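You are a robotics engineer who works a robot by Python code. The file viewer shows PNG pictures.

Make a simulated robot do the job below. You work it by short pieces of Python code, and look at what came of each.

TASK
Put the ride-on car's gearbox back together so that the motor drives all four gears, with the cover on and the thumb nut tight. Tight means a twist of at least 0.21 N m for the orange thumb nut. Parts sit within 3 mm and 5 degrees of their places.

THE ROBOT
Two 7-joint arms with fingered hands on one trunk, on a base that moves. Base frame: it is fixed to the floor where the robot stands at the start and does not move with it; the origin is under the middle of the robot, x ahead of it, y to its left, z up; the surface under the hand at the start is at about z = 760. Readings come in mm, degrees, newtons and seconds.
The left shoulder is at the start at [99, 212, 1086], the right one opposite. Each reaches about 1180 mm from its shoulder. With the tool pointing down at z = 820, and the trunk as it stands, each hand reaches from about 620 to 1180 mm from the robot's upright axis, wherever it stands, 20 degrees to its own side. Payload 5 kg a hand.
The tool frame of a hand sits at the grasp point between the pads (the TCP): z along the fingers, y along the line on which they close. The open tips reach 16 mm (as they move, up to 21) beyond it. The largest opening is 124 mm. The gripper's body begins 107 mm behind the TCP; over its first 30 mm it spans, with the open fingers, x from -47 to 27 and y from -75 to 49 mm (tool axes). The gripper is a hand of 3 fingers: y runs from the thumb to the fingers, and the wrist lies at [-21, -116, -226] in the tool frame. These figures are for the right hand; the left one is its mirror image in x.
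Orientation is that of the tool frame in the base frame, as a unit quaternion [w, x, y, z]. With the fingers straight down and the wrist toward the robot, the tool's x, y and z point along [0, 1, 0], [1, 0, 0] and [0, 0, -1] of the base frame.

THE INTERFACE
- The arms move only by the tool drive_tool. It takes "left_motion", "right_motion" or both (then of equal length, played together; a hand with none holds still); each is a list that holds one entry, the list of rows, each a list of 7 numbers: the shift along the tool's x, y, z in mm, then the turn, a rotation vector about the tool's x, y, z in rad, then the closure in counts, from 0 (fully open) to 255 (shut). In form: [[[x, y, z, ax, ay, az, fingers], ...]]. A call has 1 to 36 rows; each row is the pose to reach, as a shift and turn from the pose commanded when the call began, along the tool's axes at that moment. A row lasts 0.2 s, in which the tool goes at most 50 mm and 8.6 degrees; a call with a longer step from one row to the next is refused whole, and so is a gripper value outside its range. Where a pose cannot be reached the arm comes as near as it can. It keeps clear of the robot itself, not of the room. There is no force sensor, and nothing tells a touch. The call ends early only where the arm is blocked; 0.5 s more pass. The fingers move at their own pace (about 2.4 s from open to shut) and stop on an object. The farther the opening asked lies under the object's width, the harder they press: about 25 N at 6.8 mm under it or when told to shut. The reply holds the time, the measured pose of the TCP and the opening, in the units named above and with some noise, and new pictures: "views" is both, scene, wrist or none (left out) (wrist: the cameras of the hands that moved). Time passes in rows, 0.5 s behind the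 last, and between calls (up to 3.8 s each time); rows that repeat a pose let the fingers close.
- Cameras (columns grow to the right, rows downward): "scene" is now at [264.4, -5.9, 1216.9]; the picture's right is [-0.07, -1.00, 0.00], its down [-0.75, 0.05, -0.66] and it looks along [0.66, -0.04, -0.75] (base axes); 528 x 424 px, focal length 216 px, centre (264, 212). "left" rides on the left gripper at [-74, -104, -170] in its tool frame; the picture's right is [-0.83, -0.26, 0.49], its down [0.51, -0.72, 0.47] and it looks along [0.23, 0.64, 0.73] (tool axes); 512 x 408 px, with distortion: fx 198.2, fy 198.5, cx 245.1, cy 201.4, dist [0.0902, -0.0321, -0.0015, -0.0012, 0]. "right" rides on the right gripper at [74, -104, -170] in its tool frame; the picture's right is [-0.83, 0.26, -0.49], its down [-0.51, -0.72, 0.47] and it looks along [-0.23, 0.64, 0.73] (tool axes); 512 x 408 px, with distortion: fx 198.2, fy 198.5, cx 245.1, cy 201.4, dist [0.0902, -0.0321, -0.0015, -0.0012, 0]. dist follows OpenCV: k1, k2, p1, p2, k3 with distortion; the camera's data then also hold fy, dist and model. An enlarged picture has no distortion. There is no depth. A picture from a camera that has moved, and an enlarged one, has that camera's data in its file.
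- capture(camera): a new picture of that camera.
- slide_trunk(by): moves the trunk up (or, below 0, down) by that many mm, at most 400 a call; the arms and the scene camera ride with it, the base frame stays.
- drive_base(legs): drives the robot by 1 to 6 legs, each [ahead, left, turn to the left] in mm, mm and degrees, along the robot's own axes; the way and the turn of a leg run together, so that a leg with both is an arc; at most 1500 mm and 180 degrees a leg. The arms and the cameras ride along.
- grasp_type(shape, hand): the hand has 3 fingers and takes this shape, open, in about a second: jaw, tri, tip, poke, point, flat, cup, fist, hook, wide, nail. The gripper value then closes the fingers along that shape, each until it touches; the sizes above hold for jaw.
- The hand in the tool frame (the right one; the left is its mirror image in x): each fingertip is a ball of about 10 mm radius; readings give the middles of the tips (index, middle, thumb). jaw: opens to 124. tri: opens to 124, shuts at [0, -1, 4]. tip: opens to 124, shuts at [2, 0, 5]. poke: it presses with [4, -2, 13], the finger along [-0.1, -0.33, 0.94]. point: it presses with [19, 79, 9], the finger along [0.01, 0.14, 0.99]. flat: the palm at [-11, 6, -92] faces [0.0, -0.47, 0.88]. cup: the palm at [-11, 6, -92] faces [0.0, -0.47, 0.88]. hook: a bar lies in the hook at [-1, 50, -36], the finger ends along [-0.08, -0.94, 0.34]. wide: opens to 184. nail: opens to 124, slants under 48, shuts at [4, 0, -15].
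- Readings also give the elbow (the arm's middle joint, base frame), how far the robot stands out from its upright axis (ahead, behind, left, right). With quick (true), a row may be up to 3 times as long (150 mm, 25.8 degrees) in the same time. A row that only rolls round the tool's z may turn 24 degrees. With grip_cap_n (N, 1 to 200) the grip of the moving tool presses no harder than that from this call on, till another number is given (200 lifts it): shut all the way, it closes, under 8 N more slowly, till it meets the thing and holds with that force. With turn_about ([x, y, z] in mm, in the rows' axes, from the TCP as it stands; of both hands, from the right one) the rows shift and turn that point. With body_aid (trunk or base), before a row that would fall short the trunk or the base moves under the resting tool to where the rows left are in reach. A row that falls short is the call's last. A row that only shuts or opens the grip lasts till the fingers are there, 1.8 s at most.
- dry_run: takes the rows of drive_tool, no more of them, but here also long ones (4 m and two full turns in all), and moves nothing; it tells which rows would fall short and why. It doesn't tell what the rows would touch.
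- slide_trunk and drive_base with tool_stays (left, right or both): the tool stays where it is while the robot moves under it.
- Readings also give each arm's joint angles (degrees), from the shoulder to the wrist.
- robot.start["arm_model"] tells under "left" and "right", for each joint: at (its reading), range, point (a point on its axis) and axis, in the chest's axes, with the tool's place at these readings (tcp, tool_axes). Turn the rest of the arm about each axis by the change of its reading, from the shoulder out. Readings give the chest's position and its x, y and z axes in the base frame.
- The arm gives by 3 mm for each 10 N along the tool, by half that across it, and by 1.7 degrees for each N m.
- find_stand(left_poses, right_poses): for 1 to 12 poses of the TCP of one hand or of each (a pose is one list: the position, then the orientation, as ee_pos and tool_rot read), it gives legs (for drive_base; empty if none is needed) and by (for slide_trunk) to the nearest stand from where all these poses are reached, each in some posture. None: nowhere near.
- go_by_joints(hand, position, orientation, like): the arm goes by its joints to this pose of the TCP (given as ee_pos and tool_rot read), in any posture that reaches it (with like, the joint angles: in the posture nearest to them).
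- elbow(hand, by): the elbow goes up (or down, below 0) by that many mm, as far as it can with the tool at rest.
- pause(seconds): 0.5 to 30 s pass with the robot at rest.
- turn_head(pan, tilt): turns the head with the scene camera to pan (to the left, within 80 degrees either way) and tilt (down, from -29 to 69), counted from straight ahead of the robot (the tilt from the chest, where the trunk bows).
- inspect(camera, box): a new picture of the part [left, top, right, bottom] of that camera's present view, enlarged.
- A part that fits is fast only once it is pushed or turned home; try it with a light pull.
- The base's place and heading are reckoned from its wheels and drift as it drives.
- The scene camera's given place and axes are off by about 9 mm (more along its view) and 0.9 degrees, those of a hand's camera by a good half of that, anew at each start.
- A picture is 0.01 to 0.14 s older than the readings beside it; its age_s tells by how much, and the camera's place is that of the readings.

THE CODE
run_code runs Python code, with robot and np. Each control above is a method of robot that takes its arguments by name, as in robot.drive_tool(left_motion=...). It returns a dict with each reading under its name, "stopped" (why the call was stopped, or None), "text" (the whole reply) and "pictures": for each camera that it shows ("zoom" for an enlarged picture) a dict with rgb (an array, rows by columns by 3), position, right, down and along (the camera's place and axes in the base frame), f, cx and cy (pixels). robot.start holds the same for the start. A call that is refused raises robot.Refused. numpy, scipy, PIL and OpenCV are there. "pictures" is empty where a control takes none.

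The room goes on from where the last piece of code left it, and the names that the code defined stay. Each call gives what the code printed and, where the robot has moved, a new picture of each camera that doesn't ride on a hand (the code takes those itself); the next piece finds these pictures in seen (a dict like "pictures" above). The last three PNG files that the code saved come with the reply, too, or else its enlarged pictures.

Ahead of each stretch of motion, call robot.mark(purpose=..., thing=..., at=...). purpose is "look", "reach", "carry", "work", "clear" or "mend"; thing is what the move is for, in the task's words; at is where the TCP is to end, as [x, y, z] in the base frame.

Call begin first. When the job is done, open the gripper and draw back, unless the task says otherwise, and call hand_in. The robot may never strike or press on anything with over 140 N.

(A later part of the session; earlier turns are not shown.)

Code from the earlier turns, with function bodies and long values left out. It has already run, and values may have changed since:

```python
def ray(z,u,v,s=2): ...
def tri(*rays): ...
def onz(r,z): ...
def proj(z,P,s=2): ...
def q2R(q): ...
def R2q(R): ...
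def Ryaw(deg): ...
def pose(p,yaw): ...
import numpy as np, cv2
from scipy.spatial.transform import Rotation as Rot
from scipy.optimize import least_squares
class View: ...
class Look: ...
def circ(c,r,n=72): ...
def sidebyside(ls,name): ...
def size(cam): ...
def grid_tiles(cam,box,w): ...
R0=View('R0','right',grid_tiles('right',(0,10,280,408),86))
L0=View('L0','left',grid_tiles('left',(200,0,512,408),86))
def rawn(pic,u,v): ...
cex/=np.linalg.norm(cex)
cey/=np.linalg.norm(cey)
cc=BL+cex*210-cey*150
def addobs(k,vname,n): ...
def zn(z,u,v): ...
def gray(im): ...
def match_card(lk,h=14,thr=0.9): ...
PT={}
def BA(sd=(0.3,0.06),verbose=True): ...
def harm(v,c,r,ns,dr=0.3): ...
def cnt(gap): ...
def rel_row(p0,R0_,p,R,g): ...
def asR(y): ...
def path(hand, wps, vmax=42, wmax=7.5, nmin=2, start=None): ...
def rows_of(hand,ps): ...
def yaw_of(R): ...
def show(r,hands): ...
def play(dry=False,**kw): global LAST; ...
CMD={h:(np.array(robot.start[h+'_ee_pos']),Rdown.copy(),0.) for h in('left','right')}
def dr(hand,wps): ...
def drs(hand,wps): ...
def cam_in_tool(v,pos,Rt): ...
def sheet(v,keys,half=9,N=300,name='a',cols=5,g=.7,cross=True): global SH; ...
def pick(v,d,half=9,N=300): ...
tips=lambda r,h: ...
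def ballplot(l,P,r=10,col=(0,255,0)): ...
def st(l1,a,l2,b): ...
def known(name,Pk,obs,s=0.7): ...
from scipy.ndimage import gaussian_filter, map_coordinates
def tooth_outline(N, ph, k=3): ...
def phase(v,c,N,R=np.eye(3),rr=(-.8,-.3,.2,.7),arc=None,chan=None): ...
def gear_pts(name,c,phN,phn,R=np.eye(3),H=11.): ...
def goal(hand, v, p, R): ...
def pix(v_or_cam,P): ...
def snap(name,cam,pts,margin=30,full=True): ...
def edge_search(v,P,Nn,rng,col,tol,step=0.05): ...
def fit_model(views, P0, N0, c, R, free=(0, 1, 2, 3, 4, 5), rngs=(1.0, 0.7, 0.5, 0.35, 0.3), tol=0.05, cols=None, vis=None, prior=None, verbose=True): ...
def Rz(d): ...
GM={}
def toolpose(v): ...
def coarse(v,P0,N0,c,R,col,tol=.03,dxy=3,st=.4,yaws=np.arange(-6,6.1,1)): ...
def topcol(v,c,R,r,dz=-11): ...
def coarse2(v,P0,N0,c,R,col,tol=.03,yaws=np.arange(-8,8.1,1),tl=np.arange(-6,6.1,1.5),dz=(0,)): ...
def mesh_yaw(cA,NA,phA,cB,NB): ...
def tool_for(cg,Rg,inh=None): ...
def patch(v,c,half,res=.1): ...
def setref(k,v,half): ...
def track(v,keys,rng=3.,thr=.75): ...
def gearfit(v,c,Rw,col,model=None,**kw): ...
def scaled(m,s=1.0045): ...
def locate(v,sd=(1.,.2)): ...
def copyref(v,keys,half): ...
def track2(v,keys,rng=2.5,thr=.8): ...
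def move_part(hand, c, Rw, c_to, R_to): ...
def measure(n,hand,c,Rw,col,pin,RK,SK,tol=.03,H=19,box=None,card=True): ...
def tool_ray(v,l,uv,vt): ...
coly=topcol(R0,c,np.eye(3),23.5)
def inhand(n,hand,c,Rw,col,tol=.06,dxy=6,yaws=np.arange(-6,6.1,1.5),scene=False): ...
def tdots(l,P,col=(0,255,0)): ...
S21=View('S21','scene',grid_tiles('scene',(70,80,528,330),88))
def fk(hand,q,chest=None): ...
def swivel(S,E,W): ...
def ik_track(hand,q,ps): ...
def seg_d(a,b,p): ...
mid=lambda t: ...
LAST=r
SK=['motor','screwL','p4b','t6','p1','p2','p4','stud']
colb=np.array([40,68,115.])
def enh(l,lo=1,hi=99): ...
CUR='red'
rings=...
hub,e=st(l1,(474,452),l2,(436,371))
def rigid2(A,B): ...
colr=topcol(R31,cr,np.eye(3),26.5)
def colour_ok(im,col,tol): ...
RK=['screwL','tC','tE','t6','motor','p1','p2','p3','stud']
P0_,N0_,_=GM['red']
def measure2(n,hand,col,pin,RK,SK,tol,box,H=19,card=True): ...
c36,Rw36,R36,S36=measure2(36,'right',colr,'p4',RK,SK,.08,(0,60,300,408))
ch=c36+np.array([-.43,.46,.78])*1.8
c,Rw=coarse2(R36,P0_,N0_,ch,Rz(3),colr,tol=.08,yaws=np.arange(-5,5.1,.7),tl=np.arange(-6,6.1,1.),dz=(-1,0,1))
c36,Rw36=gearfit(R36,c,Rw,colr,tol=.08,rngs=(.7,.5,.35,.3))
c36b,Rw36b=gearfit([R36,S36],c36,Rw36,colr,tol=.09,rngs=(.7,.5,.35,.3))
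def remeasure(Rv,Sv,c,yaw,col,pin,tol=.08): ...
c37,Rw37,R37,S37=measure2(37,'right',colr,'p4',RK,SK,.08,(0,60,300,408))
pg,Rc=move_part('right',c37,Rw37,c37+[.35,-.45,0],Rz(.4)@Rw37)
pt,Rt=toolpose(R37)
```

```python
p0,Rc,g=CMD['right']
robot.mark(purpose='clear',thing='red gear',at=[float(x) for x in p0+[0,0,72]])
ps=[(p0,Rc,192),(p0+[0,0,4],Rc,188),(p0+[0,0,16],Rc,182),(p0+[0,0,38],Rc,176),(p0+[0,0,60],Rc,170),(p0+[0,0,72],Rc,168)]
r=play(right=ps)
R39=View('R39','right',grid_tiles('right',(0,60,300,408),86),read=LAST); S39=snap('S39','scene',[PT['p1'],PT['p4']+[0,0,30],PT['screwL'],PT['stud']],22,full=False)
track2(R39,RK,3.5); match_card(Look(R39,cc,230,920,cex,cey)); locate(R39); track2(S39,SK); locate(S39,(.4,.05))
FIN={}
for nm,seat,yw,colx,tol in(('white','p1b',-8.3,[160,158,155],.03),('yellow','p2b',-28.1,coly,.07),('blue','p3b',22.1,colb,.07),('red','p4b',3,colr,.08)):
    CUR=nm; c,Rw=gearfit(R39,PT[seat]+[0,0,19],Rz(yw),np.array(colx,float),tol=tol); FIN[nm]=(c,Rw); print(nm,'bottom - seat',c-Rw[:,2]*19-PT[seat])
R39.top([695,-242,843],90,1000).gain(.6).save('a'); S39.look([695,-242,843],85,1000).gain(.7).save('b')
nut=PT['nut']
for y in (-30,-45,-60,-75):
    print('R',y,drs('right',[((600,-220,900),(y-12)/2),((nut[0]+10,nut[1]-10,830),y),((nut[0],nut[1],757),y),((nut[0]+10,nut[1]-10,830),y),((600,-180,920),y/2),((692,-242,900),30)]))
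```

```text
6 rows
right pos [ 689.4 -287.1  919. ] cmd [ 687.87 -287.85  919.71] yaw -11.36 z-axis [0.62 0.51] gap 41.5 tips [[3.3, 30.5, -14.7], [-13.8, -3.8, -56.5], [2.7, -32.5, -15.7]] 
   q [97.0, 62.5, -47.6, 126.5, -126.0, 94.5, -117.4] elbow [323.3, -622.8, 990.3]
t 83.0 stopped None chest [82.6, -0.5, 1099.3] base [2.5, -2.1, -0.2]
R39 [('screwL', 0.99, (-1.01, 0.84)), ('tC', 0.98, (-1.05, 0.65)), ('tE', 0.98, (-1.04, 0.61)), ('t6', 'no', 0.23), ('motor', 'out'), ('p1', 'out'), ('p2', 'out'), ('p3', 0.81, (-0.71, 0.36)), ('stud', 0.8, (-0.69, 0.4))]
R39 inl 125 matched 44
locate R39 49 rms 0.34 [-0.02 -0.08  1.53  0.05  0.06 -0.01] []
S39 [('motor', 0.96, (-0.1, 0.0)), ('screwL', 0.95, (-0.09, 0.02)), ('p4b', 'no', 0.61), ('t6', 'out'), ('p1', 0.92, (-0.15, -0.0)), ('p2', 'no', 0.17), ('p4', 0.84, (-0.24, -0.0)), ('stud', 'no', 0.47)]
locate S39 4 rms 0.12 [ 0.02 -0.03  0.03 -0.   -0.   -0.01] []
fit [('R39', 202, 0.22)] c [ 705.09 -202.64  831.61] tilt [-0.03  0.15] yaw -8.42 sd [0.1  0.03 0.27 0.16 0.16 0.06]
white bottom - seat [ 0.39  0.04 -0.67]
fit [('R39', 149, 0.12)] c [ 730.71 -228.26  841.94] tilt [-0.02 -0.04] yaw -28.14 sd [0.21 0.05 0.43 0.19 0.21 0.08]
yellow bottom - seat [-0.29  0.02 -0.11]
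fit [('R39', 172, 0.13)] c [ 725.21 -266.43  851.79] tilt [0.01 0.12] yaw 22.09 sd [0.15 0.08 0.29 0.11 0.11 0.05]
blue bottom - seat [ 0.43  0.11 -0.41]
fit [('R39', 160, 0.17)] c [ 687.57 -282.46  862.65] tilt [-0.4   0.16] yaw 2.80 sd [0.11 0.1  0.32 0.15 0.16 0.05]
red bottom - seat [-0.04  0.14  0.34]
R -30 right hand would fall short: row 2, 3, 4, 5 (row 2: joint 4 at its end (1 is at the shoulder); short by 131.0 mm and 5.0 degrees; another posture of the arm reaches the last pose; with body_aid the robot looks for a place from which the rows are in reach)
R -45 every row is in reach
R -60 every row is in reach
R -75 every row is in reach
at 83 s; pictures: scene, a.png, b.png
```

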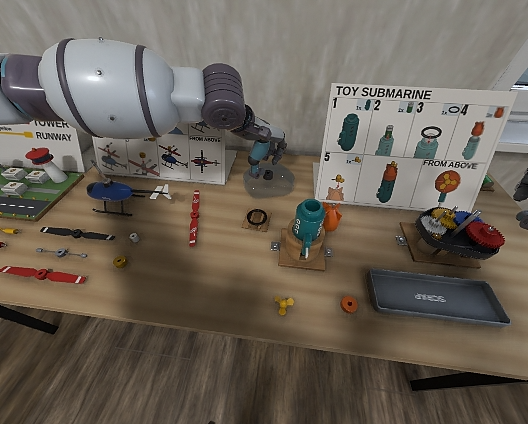

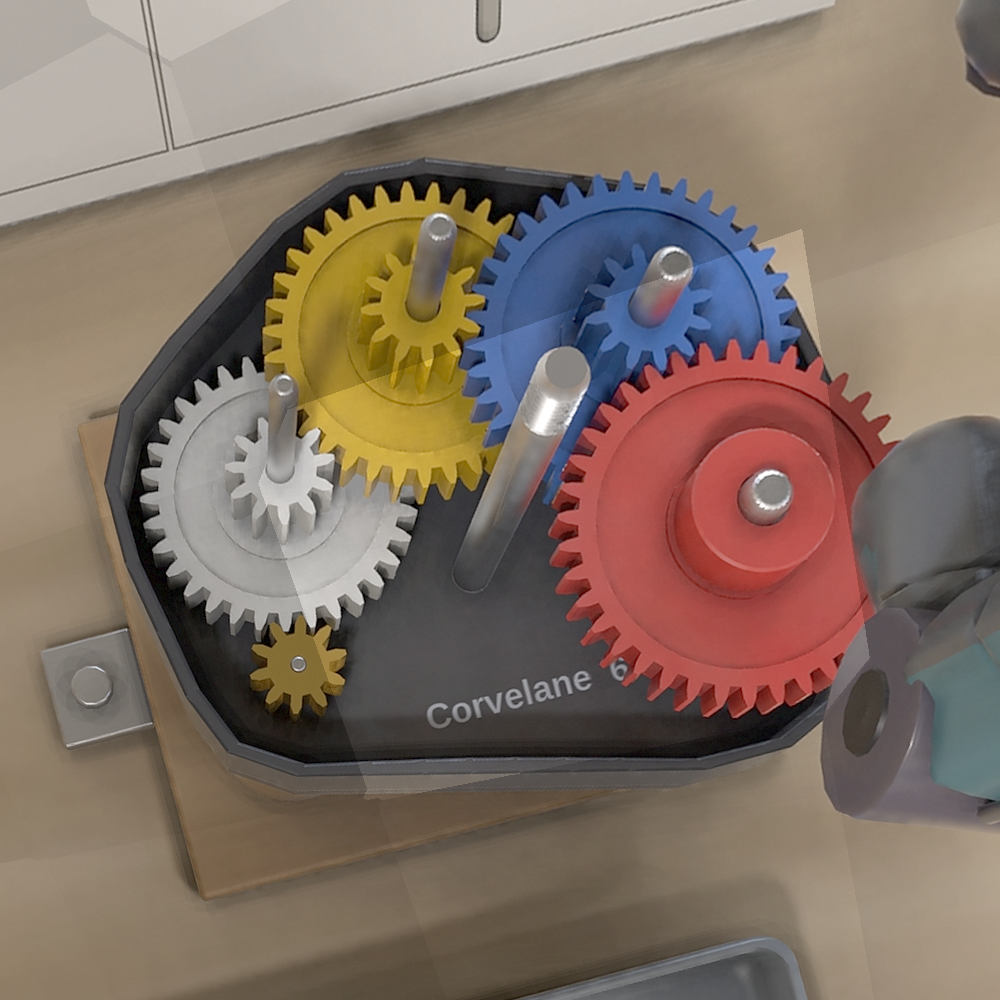

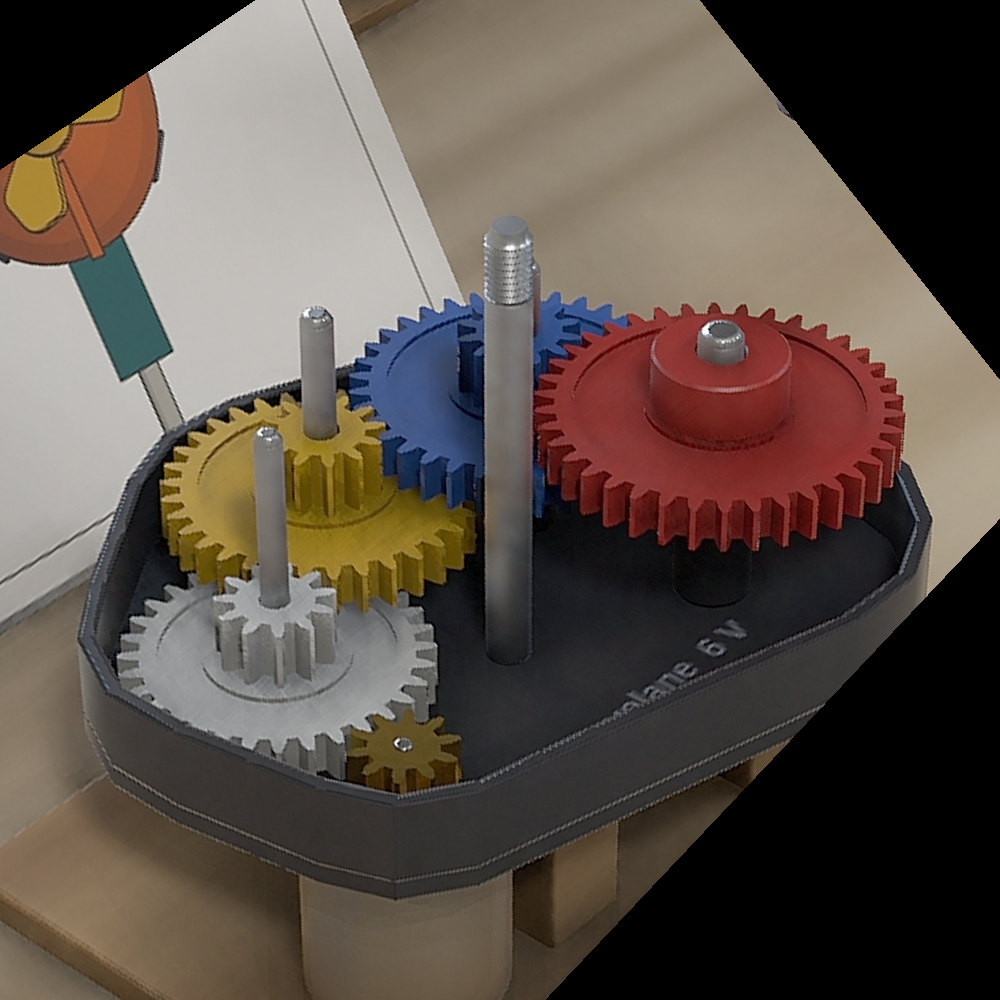

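```python
L40=View('L40','left',grid_tiles('left',(170,100,420,400),86),read=LAST); S40=snap('S40','scene',[hub],40)
pt,Rt=toolpose(L40); print(pt,Rt.T@(hub-pt))
enh(L40.top([hub[0],hub[1],802.3],95,950)).dots(np.vstack([circ(hub,15.1),rings]),(0,255,0),1).save('a')
enh(L0.top([hub[0],hub[1],802.3],85,1360)).save('b')
R0.top([695,-242,828],85,1360).gain(.55).save('c')
```

```text
[740.79 223.52 826.74] [-3.46  0.43  8.56]
at 83 s; pictures: a.png, b.png, c.png
```

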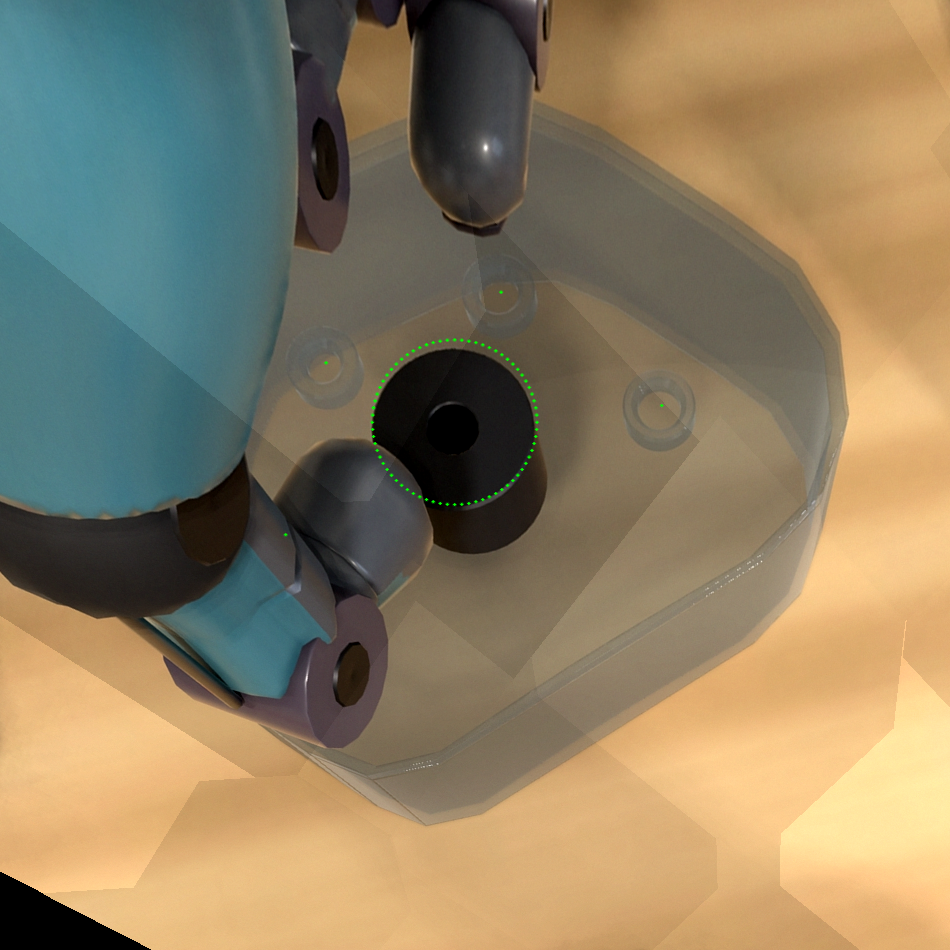

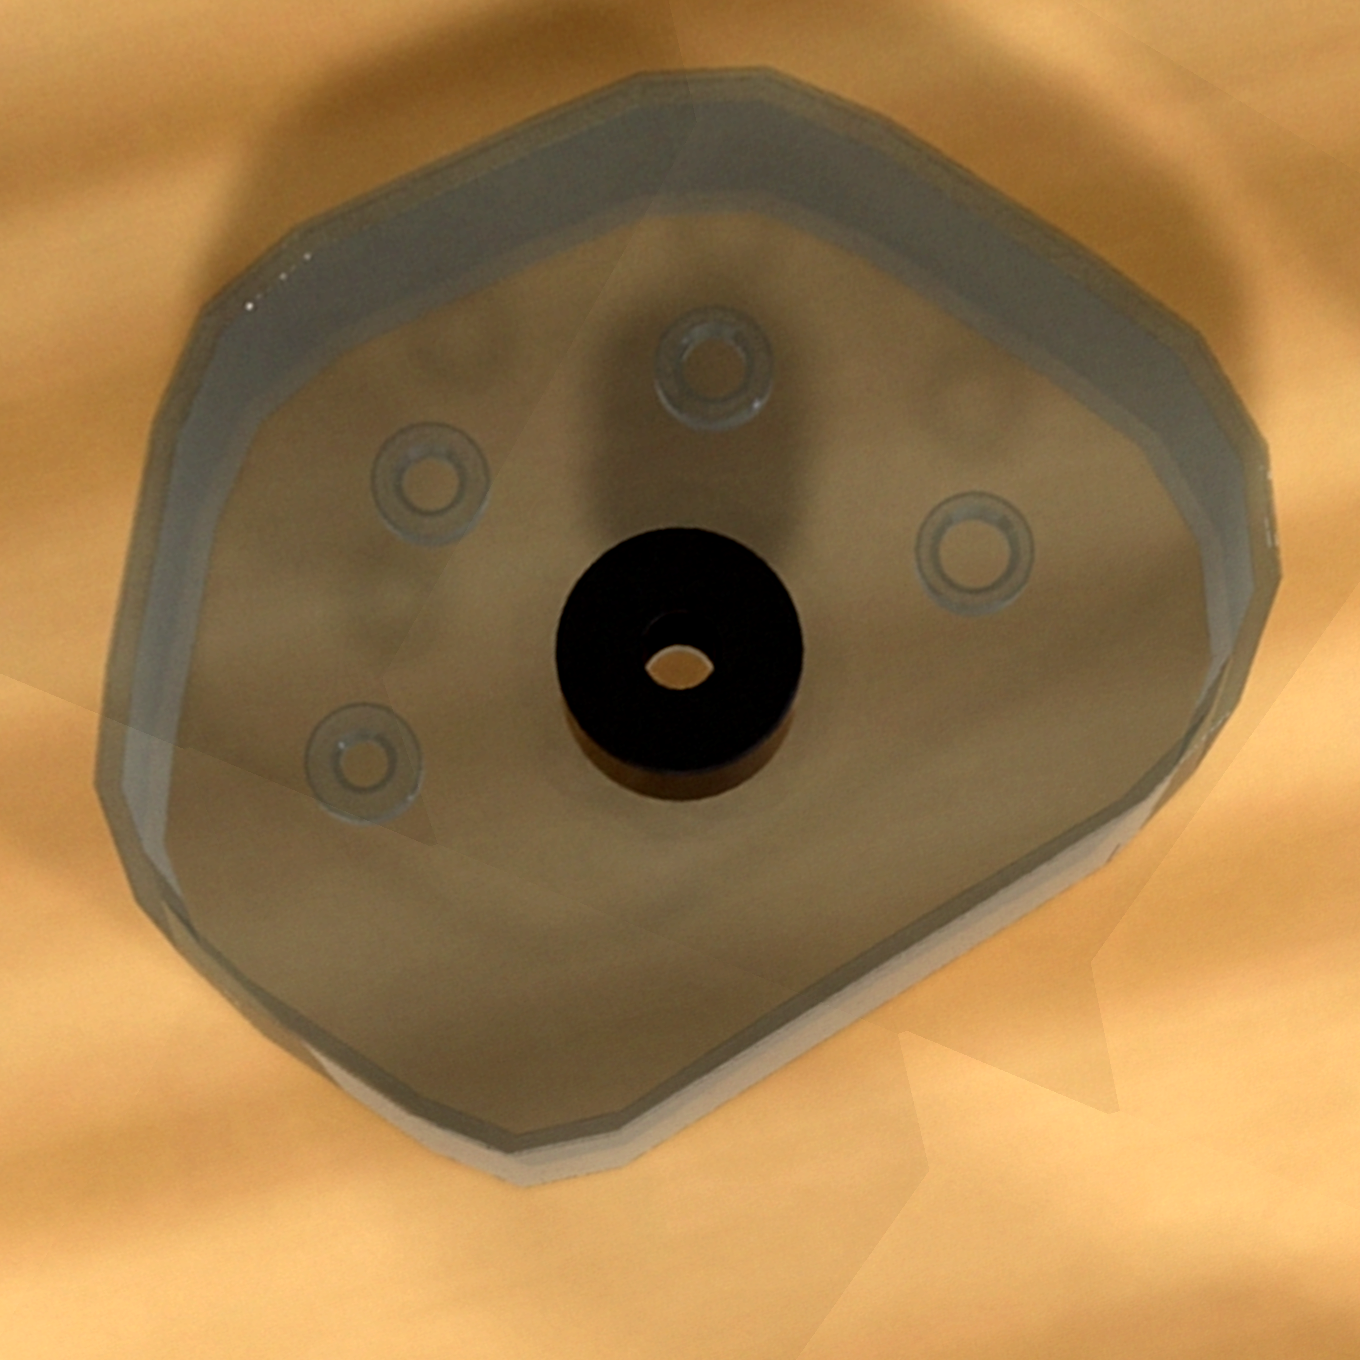

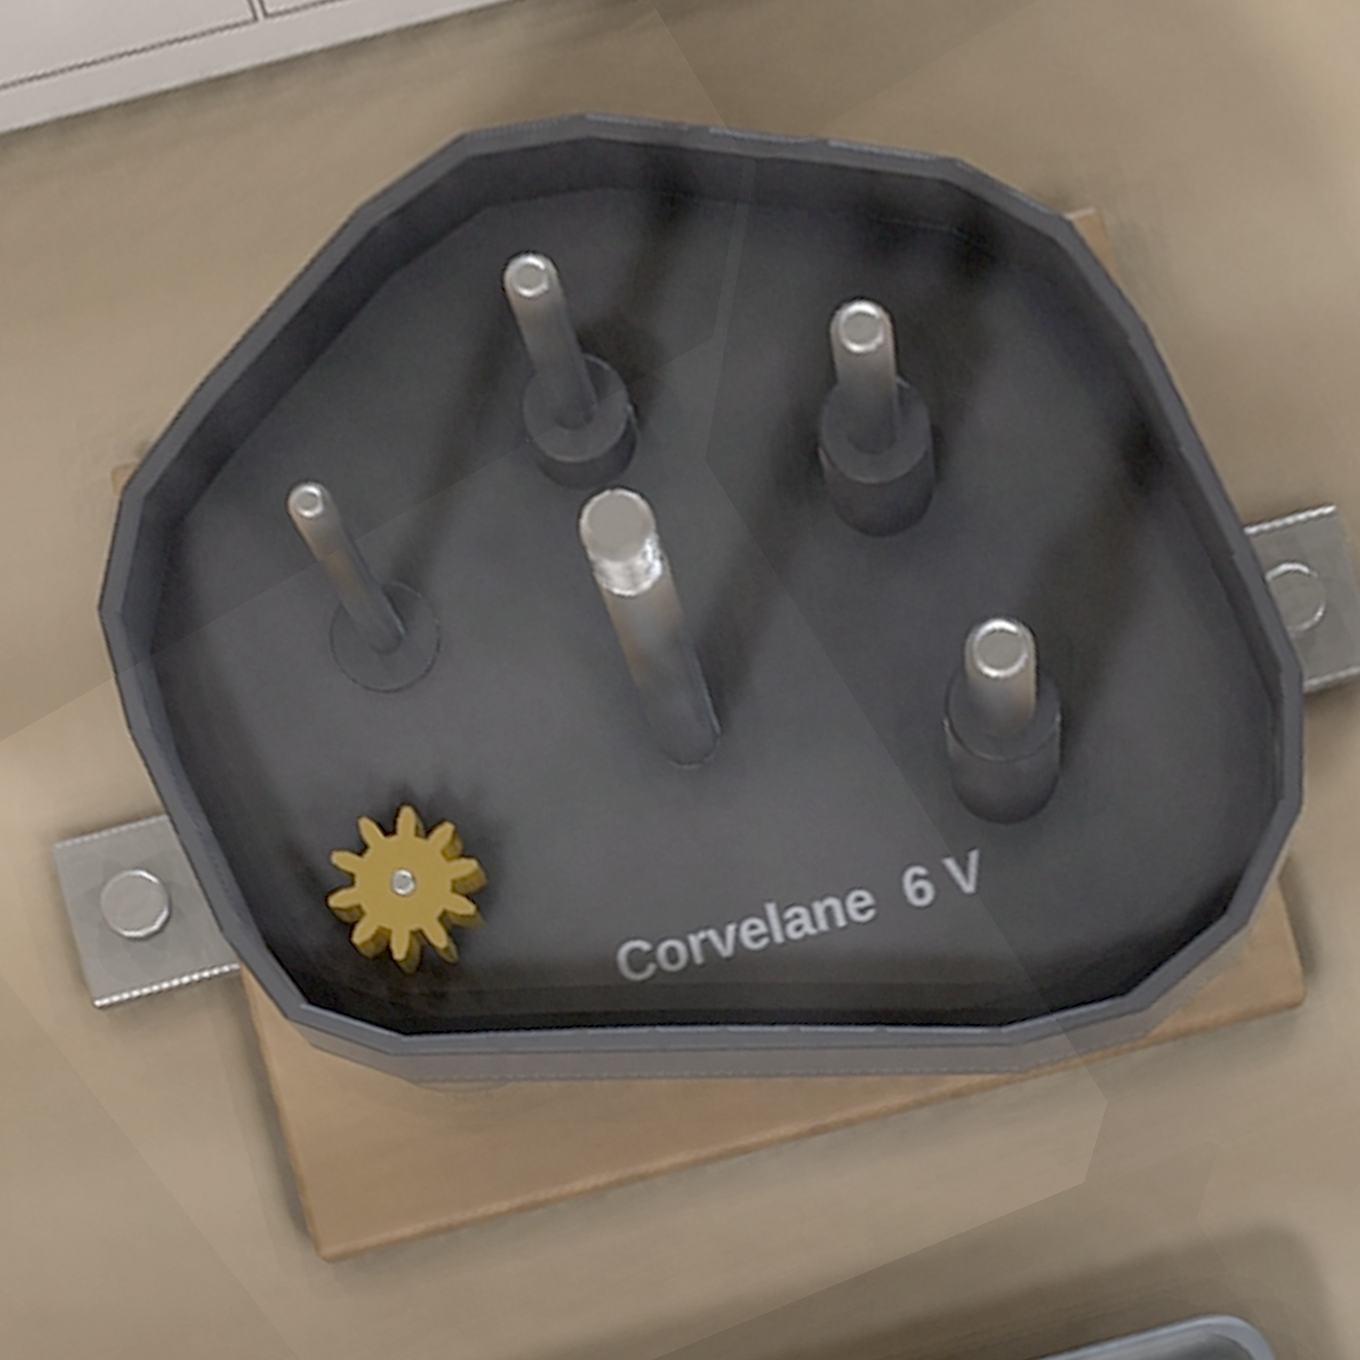

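```python
px=np.array([(98,609),(123,487),(209,375),(354,213),(464,132),(585,115),(957,159),(1069,216),(1141,316),(1300,662),(1302,807),(1251,924),(1148,1006),(1010,1046),(402,1053),(289,1019),(217,925),(129,733)],float)
POLY=np.c_[695-(px[:,1]-680)*.125,-242-(px[:,0]-680)*.125]-PT['stud'][:2]
def poly_pts(z,step=2.):
    P=[];N=[]
    for a,b in zip(POLY,np.roll(POLY,-1,0)):
        Lg=np.linalg.norm(b-a); t=(b-a)/Lg; n=np.array([-t[1],t[0]]); n*=np.sign(n@a)
        for s in np.arange(1.5,Lg-1,step): P.append([*(a+t*s),z]); N.append([*n,0])
    return np.array(P),np.array(N)
def cover_model(zt=-15.8,zb=-57.8,rh=15.,ri=4.75):
    a,an=poly_pts(zt); b,bn=poly_pts(zb); n=circ((0,0,0),1,60); m=circ((0,0,0),1,30)
    P=np.vstack([a,b,n*rh,n*rh+[0,0,zt-.3],m*ri]); N=np.vstack([an,bn,n,n,-m]); K=np.r_[[0]*len(a),[1]*len(b),[2]*60,[3]*60,[4]*30]
    return P,N,K
CM=cover_model()
def fit_cover(views,c,R,free=(0,1,2,3,4,5),rngs=(1.5,1.,.7,.5,.4),mask=None,verbose=True):
    P0,N0,K=CM; c=np.array(c,float); R=R.copy(); free=list(free)
    for rng in rngs:
        P=c+P0@R.T; Nn=N0@R.T; data=[]
        for v in views:
            p,_=v.pose(); vd=(p-P); vd/=np.linalg.norm(vd,axis=1,keepdims=True); facing=(vd*Nn).sum(1)
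            use=np.where(K==0,facing<-.05,np.where(K==1,facing>.05,np.where(K==2,facing<0,np.where(K==3,facing>.1,False))))
            if mask is not None: use&=mask(v,P)
            t=np.arange(-rng-.3,rng+.301,.05); im=v.sample(P[:,None]+t[None,:,None]*Nn[:,None]).astype(float)
            lg=np.log(im.sum(2)+15); g=gaussian_filter(lg,(0,3),order=(0,1))/.05   # darker inside, brighter outside
            g[:,:6]=0; g[:,-6:]=0; i=np.clip((g*np.exp(-.5*(t/rng)**2)).argmax(1),1,len(t)-2); r_=np.arange(len(P))
            a,b,c_=g[r_,i-1],g[r_,i],g[r_,i+1]; good=use&(b>.08)&(b>=a)&(b>=c_)&(a>0)&(c_>0)&(im.sum(2).min(1)>0)
            s=t[i]+.05*np.clip(.5*(a-c_)/np.where(good,a-2*b+c_-1e-9,1),-1,1)
            Q=P+Nn*s[:,None]; T=np.cross(Nn,R[:,2]); n0=v.norm(Q); tn=v.norm(Q+T*.1)-n0; tn/=np.linalg.norm(tn,axis=1,keepdims=True)
            data.append((v,good,n0[good],np.c_[-tn[good,1],tn[good,0]],v.pose()))
        def f(y,parts=False):
            x=np.zeros(6); x[free]=y; Pn=c+x[:3]+P0@(Rot.from_rotvec(np.radians(x[3:])).as_matrix()@R).T
            r=[((v.norm(Pn[g],ps)-n0)*nn).sum(1)*1200 for v,g,n0,nn,ps in data]
            return r if parts else np.concatenate(r)
        s=least_squares(f,np.zeros(len(free)),loss='cauchy',f_scale=.8)
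        x=np.zeros(6); x[free]=s.x; c=c+x[:3]; R=Rot.from_rotvec(np.radians(x[3:])).as_matrix()@R
    if verbose:
        sg=np.sqrt(np.diag(np.linalg.inv(s.jac.T@s.jac)))*.6
        print('cover',[(d[0].name,int(d[1].sum()),round(float(np.median(np.abs(r))),2)) for d,r in zip(data,f(s.x,True))],'c',c,'tilt',np.degrees(R[:2,2]),'yaw %.2f'%np.degrees(np.arctan2(R[1,0],R[0,0])),'sd',sg)
    return c,R
c0,Rc0=fit_cover([L0,S21],hub,Rz(31.2))
fit_cover([S21],c0,Rc0); fit_cover([L0],c0,Rc0)
c40,Rc40=fit_cover([L40],c0+[-.7,.3,0],Rc0); fit_cover([L40],c0+[-.7,.3,0],Rc0,free=(0,1,5))
print('in tool',Rt.T@(c40-pt))
def showcover(views,c,R,name='a',half=95,N=750):
    sidebyside([v.look(c-[0,0,25],half,N).gain(.75).dots(c+CM[0]@R.T,(0,255,0)) for v in views],name)
showcover([L40],c40,Rc40,'a',95,1000); showcover([L0,S21],c0,Rc0,'b')
```

```text
cover [('L0', 62, 0.12), ('S21', 45, 0.1)] c [740.18 219.97 818.76] tilt [0.58 0.22] yaw 31.43 sd [0.09 0.07 0.1  0.1  0.11 0.09]
cover [('S21', 57, 0.06)] c [739.56 219.67 818.85] tilt [0.22 0.06] yaw 31.26 sd [0.36 0.26 0.44 0.16 0.25 0.29]
cover [('L0', 66, 0.14)] c [740.16 220.28 819.14] tilt [0.46 0.81] yaw 31.34 sd [0.1  0.11 0.28 0.2  0.12 0.08]
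cover [('L40', 91, 0.18)] c [739.55 220.7  818.6 ] tilt [0.79 0.52] yaw 31.43 sd [0.06 0.06 0.1  0.09 0.05 0.05]
cover [('L40', 87, 0.26)] c [739.31 220.57 818.76] tilt [0.58 0.22] yaw 31.48 sd [0.02 0.03 0.05]
in tool [-3.04 -0.48  8.14]
at 83 s; pictures: a.png, b.png
```

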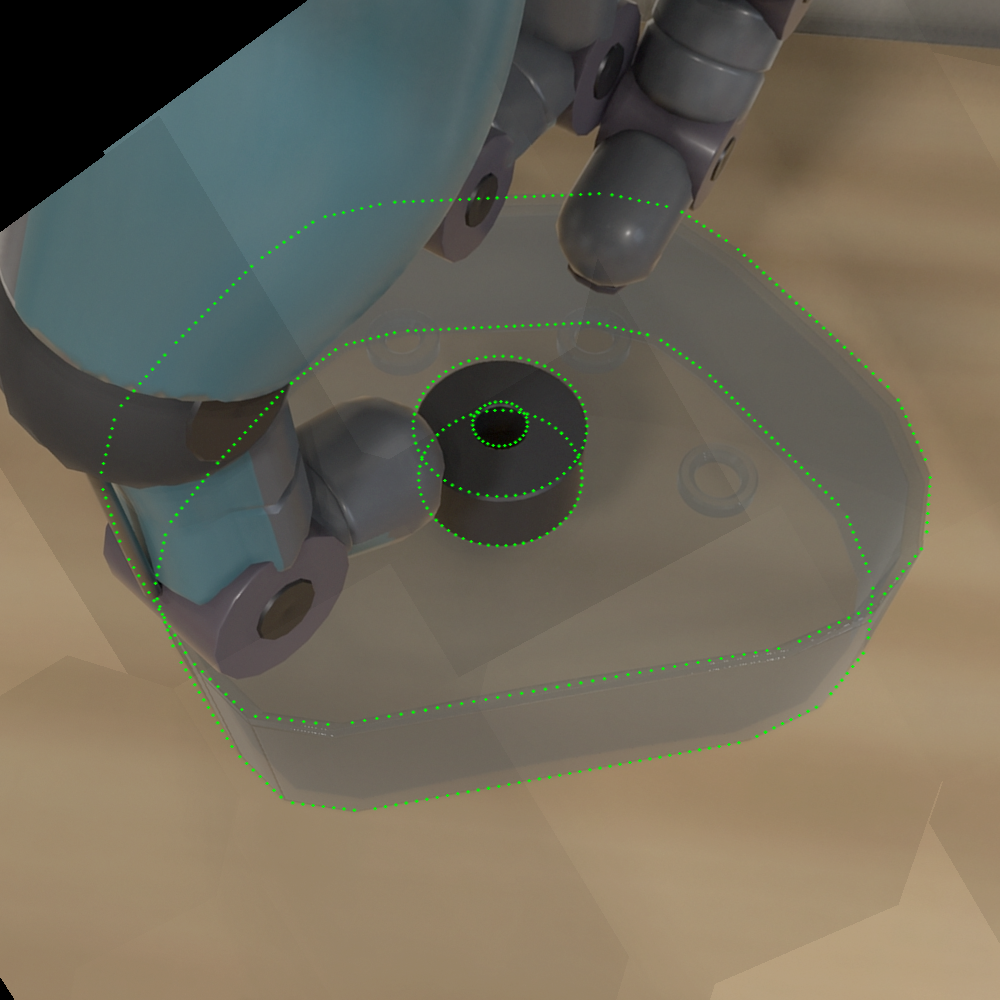

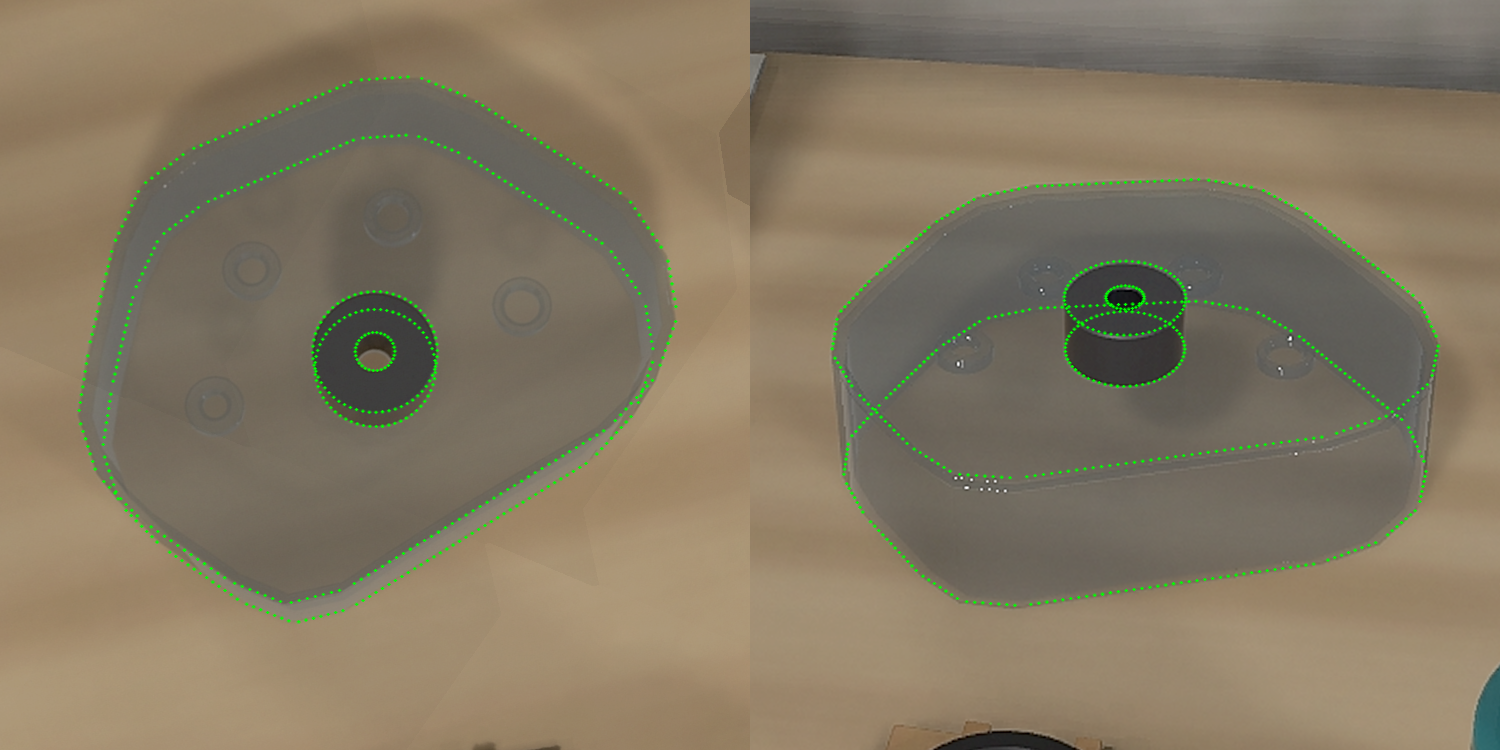

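```python
d=Rt@(np.array([-3.1,-.5,8.5])-np.array([-3.9,-.7,-20.3]))
p0,Rc,g=CMD['left']; pg=p0+d
robot.mark(purpose='reach',thing='cover',at=[float(x) for x in pg])
ps=[(p0+d*[1,1,f],Rc,172) for f in (.25,.6,.88,1)]+[(pg,Rc,255),(pg,Rc,255)]
r=play(left=ps,grip_cap_n=12)
L41=View('L41','left',grid_tiles('left',(170,100,440,400),86),read=LAST); S41=snap('S41','scene',[hub],40)
pt,Rt=toolpose(L41)
c41,Rc41=fit_cover([L41],c40,Rc40,rngs=(2.5,1.5,1,.7,.5,.4)); print('in tool',Rt.T@(c41-pt))
cs,Rs=fit_cover([S41],c41,Rc0,free=(0,1,5))
showcover([L41,S41],c41,Rc41)
```

```text
6 rows
left pos [740.4 223.8 797.3] cmd [742.21 224.29 797.2 ] yaw -15.11 z-axis [ 0.16 -0.02] gap 25.5 tips [[-5.1, 21.1, -14.7], [13.3, -4.6, -59.4], [-2.3, -25.3, -17.0]] 
   q [129.8, 61.2, -102.9, 116.7, 58.3, -54.3, 52.2] elbow [359.5, 615.5, 1097.1]
t 85.4 stopped None chest [82.3, -0.5, 1099.6] base [2.5, -2.1, -0.2]
cover [('L41', 78, 0.25)] c [737.75 221.7  818.56] tilt [0.13 0.82] yaw 31.01 sd [0.07 0.08 0.08 0.1  0.07 0.06]
in tool [ -4.61  -2.22 -20.95]
cover [('S41', 19, 0.03)] c [738.15 221.02 818.56] tilt [0.58 0.22] yaw 31.27 sd [0.16 0.13 0.34]
at 85 s; pictures: scene, a.png
```

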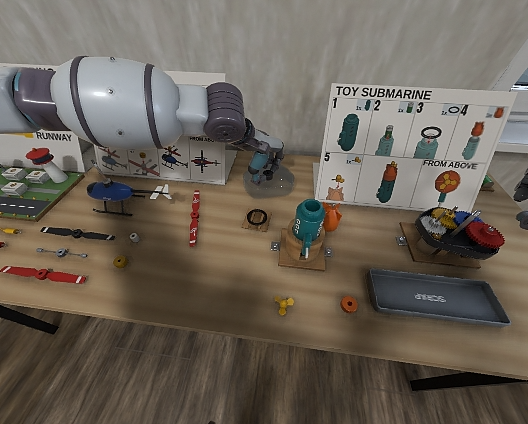

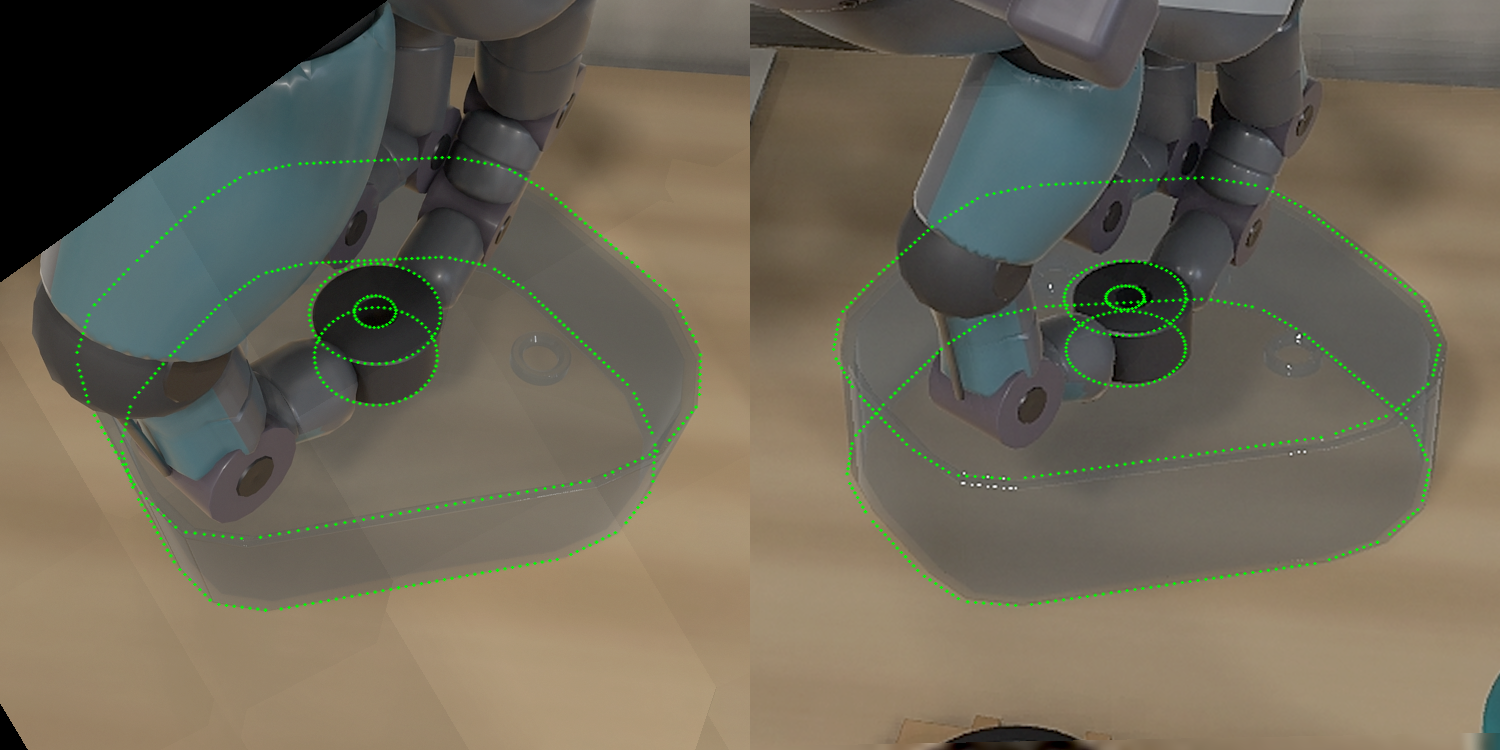

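```python
def cover_edges(v,c,R,rng=.6):
    P0,N0,K=CM; P=c+P0@R.T; Nn=N0@R.T
    p,_=v.pose(); vd=(p-P); vd/=np.linalg.norm(vd,axis=1,keepdims=True); facing=(vd*Nn).sum(1)
    use=np.where(K==0,facing<-.05,np.where(K==1,facing>.05,np.where(K==2,facing<0,np.where(K==3,facing>.1,False))))
    t=np.arange(-rng-.3,rng+.301,.05); im=v.sample(P[:,None]+t[None,:,None]*Nn[:,None]).astype(float)
    g=gaussian_filter(np.log(im.sum(2)+15),(0,3),order=(0,1))/.05; g[:,:6]=0; g[:,-6:]=0
    i=np.clip(g.argmax(1),1,len(t)-2); r_=np.arange(len(P)); a,b,c_=g[r_,i-1],g[r_,i],g[r_,i+1]
    good=use&(b>.08)&(a>0)&(c_>0); Q=P+Nn*t[i][:,None]; T=np.cross(Nn,R[:,2]); n0=v.norm(Q); tn=v.norm(Q+T*.1)-n0; tn/=np.linalg.norm(tn,axis=1,keepdims=True)
    return v,good,n0[good],np.c_[-tn[good,1],tn[good,0]]
cs,Rs=fit_cover([S41],c0,Rc0,free=(0,1,5),rngs=(2,1.5,1,.7,.5))
poses=[(L0,c0,Rc0,0),(S21,c0,Rc0,0),(L40,c40,Rc40,1),(L41,c41,Rc41,2)]
for it in range(3):
    data=[cover_edges(v,c,R,1.1 if it==0 else .6) for v,c,R,_ in poses]; P0,N0,K=CM
    def model(x):
        P=P0.copy(); m=K<2; P[m,:2]=P[m,:2]*(1+x[0]/100)+x[1:3]; P[K==0,2]+=x[3]; P[K==1,2]+=x[4]; P[K==2]+=N0[K==2]*x[5]; P[K==3]+=N0[K==3]*x[6]; P[K==3,2]+=x[7]; return P
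    def f(x):
        P=model(x); r=[]
        for (v,g,n0,nn),(_,c,R,j) in zip(data,poses):
            y=x[8+4*j:12+4*j]; r.append(((v.norm(y[:3]+P[g]@Rz(y[3]).T)-n0)*nn).sum(1)*1200)
        return np.concatenate(r+[x[:8]/1.,[(x[10]-818.2)/.1]])
    x0=np.r_[np.zeros(8),c0,31.3,c40,31.4,c41,31.0]
    s=least_squares(f,x0,loss='cauchy',f_scale=.8); x=s.x; CM=(model(x),N0,K); print(x[:8],x[8:].reshape(3,4),np.median(np.abs(s.fun)))
    poses=[(v,x[8+4*j:11+4*j],Rz(x[11+4*j]),j) for v,_,_,j in poses]
    c0,c40,c41=x[8:11],x[12:15],x[16:19]
c41,Rc41=fit_cover([L41],c41,Rz(x[19])); fit_cover([L40],c40,Rz(x[15])); fit_cover([S21],c0,Rz(x[11])); cs,Rs=fit_cover([S41],c0,Rz(x[11]),free=(0,1,5))
INH=(Rt.T@(c41-pt),Rt.T@Rc41); print(INH[0]); COVYAW=x[11]
showcover([L41],c41,Rc41,'a',85,1000)
```

```text
cover [('S41', 47, 0.08)] c [739.01 219.93 818.76] tilt [0.58 0.22] yaw 31.01 sd [0.11 0.09 0.22]
[ 0.3  -0.24 -0.07  0.55  0.73 -0.09 -0.03  1.22] [[740.08 220.01 817.64  31.35]
 [739.46 220.55 817.31  31.45]
 [738.19 221.17 817.54  31.29]] 0.28692694644596356
[ 0.02  0.03  0.02 -0.01  0.01  0.02  0.    0.05] [[740.07 219.99 817.62  31.35]
 [739.43 220.54 817.32  31.44]
 [738.13 221.15 817.59  31.29]] 0.26564152284365816
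[-0.01 -0.01  0.01  0.02 -0.   -0.   -0.01 -0.02] [[740.08 219.99 817.61  31.36]
 [739.43 220.53 817.33  31.45]
 [738.15 221.15 817.58  31.31]] 0.2749692669933234
cover [('L41', 98, 0.21)] c [738.   221.09 817.71] tilt [-0.11 -0.16] yaw 31.33 sd [0.06 0.04 0.07 0.06 0.05 0.06]
cover [('L40', 115, 0.14)] c [739.36 220.48 817.43] tilt [-0.03 -0.13] yaw 31.47 sd [0.05 0.04 0.07 0.06 0.05 0.05]
cover [('S21', 89, 0.05)] c [740.43 220.19 817.37] tilt [0.04 0.1 ] yaw 31.18 sd [0.34 0.16 0.33 0.11 0.13 0.22]
cover [('S41', 50, 0.07)] c [739.29 220.11 817.61] tilt [0. 0.] yaw 31.05 sd [0.09 0.08 0.23]
[ -5.13  -1.82 -20.1 ]
at 85 s; pictures: a.png
```

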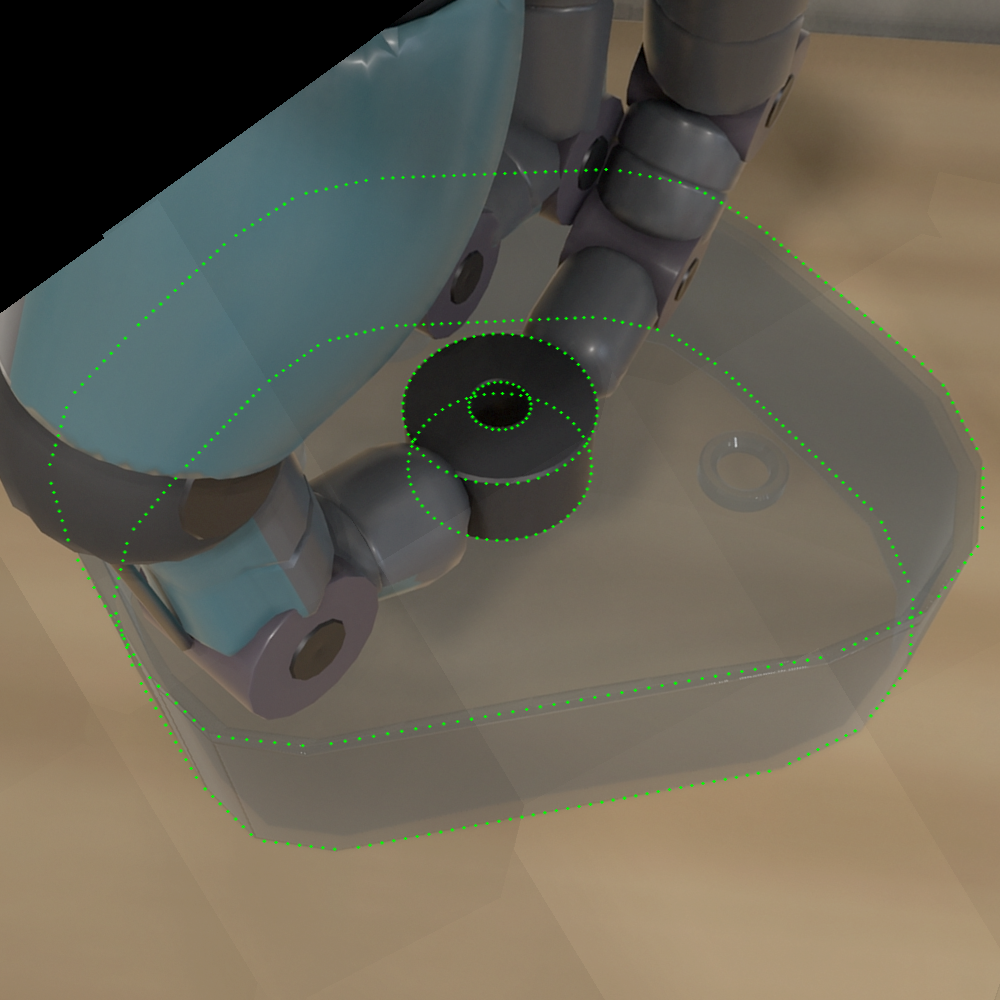

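```python
CZ=828+57.1
tg,Rg=tool_for([PT['stud'][0],PT['stud'][1],CZ],Rz(0)); print(tg,yaw_of(Rg))
robot.mark(purpose='carry',thing='cover',at=[float(x) for x in tg])
p0,R0c,g=CMD['left']
psR=path('right',[([650,-380,935],-16,168),([590,-470,925],-20,168)],vmax=40)
n=len(psR); zz=np.interp(np.linspace(0,1,n+1)[1:],[0,.15,.4,.85,1],[0,4,17,44,48])
r=play(left=[(p0+[0,0,z],R0c,255) for z in zz],right=psR,grip_cap_n=12)
L42=View('L42','left',grid_tiles('left',(170,100,440,400),86),read=LAST); S42=snap('S42','scene',[hub+[0,0,40]],42)
pt,Rt=toolpose(L42)
c42,Rc42=fit_cover([L42],pt+Rt@INH[0],Rt@INH[1],rngs=(2.5,2,1.5,1,.7,.5,.4)); print('in tool',Rt.T@(c42-pt),np.degrees(Rt.T@Rc42[:,2]))
showcover([L42,S42],c42,Rc42)
```

```text
[ 696.97 -239.61  864.98] -46.34136871230653
8 rows
left pos [741.7 224.7 844.6] cmd [742.21 224.29 845.2 ] yaw -15.11 z-axis [ 0.16 -0.02] gap 23.0 tips [[-5.2, 21.2, -14.3], [13.0, -2.7, -72.1], [-2.7, -23.7, -16.9]] 
   q [132.6, 61.9, -100.1, 117.4, 63.3, -57.9, 49.4] elbow [356.2, 618.9, 1107.7]
right pos [ 588.5 -472.7  924.3] cmd [ 590. -470.  925.] yaw -19.79 z-axis [ 0.16 -0.03] gap 41.5 tips [[3.3, 30.5, -14.7], [-13.8, -3.8, -56.5], [2.7, -32.5, -15.7]] 
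   q [86.7, 95.6, -43.6, 130.9, -114.4, 73.2, -119.4] elbow [96.9, -690.7, 1121.6]
t 87.5 stopped None chest [82.5, -0.7, 1099.6] base [2.5, -2.1, -0.2]
cover [('L42', 108, 0.15)] c [738.71 221.87 865.04] tilt [1.17 0.28] yaw 30.21 sd [0.06 0.04 0.07 0.07 0.06 0.05]
in tool [ -4.7   -1.24 -19.25] [  0.59   1.05 -57.28]
at 88 s; pictures: scene, a.png
```

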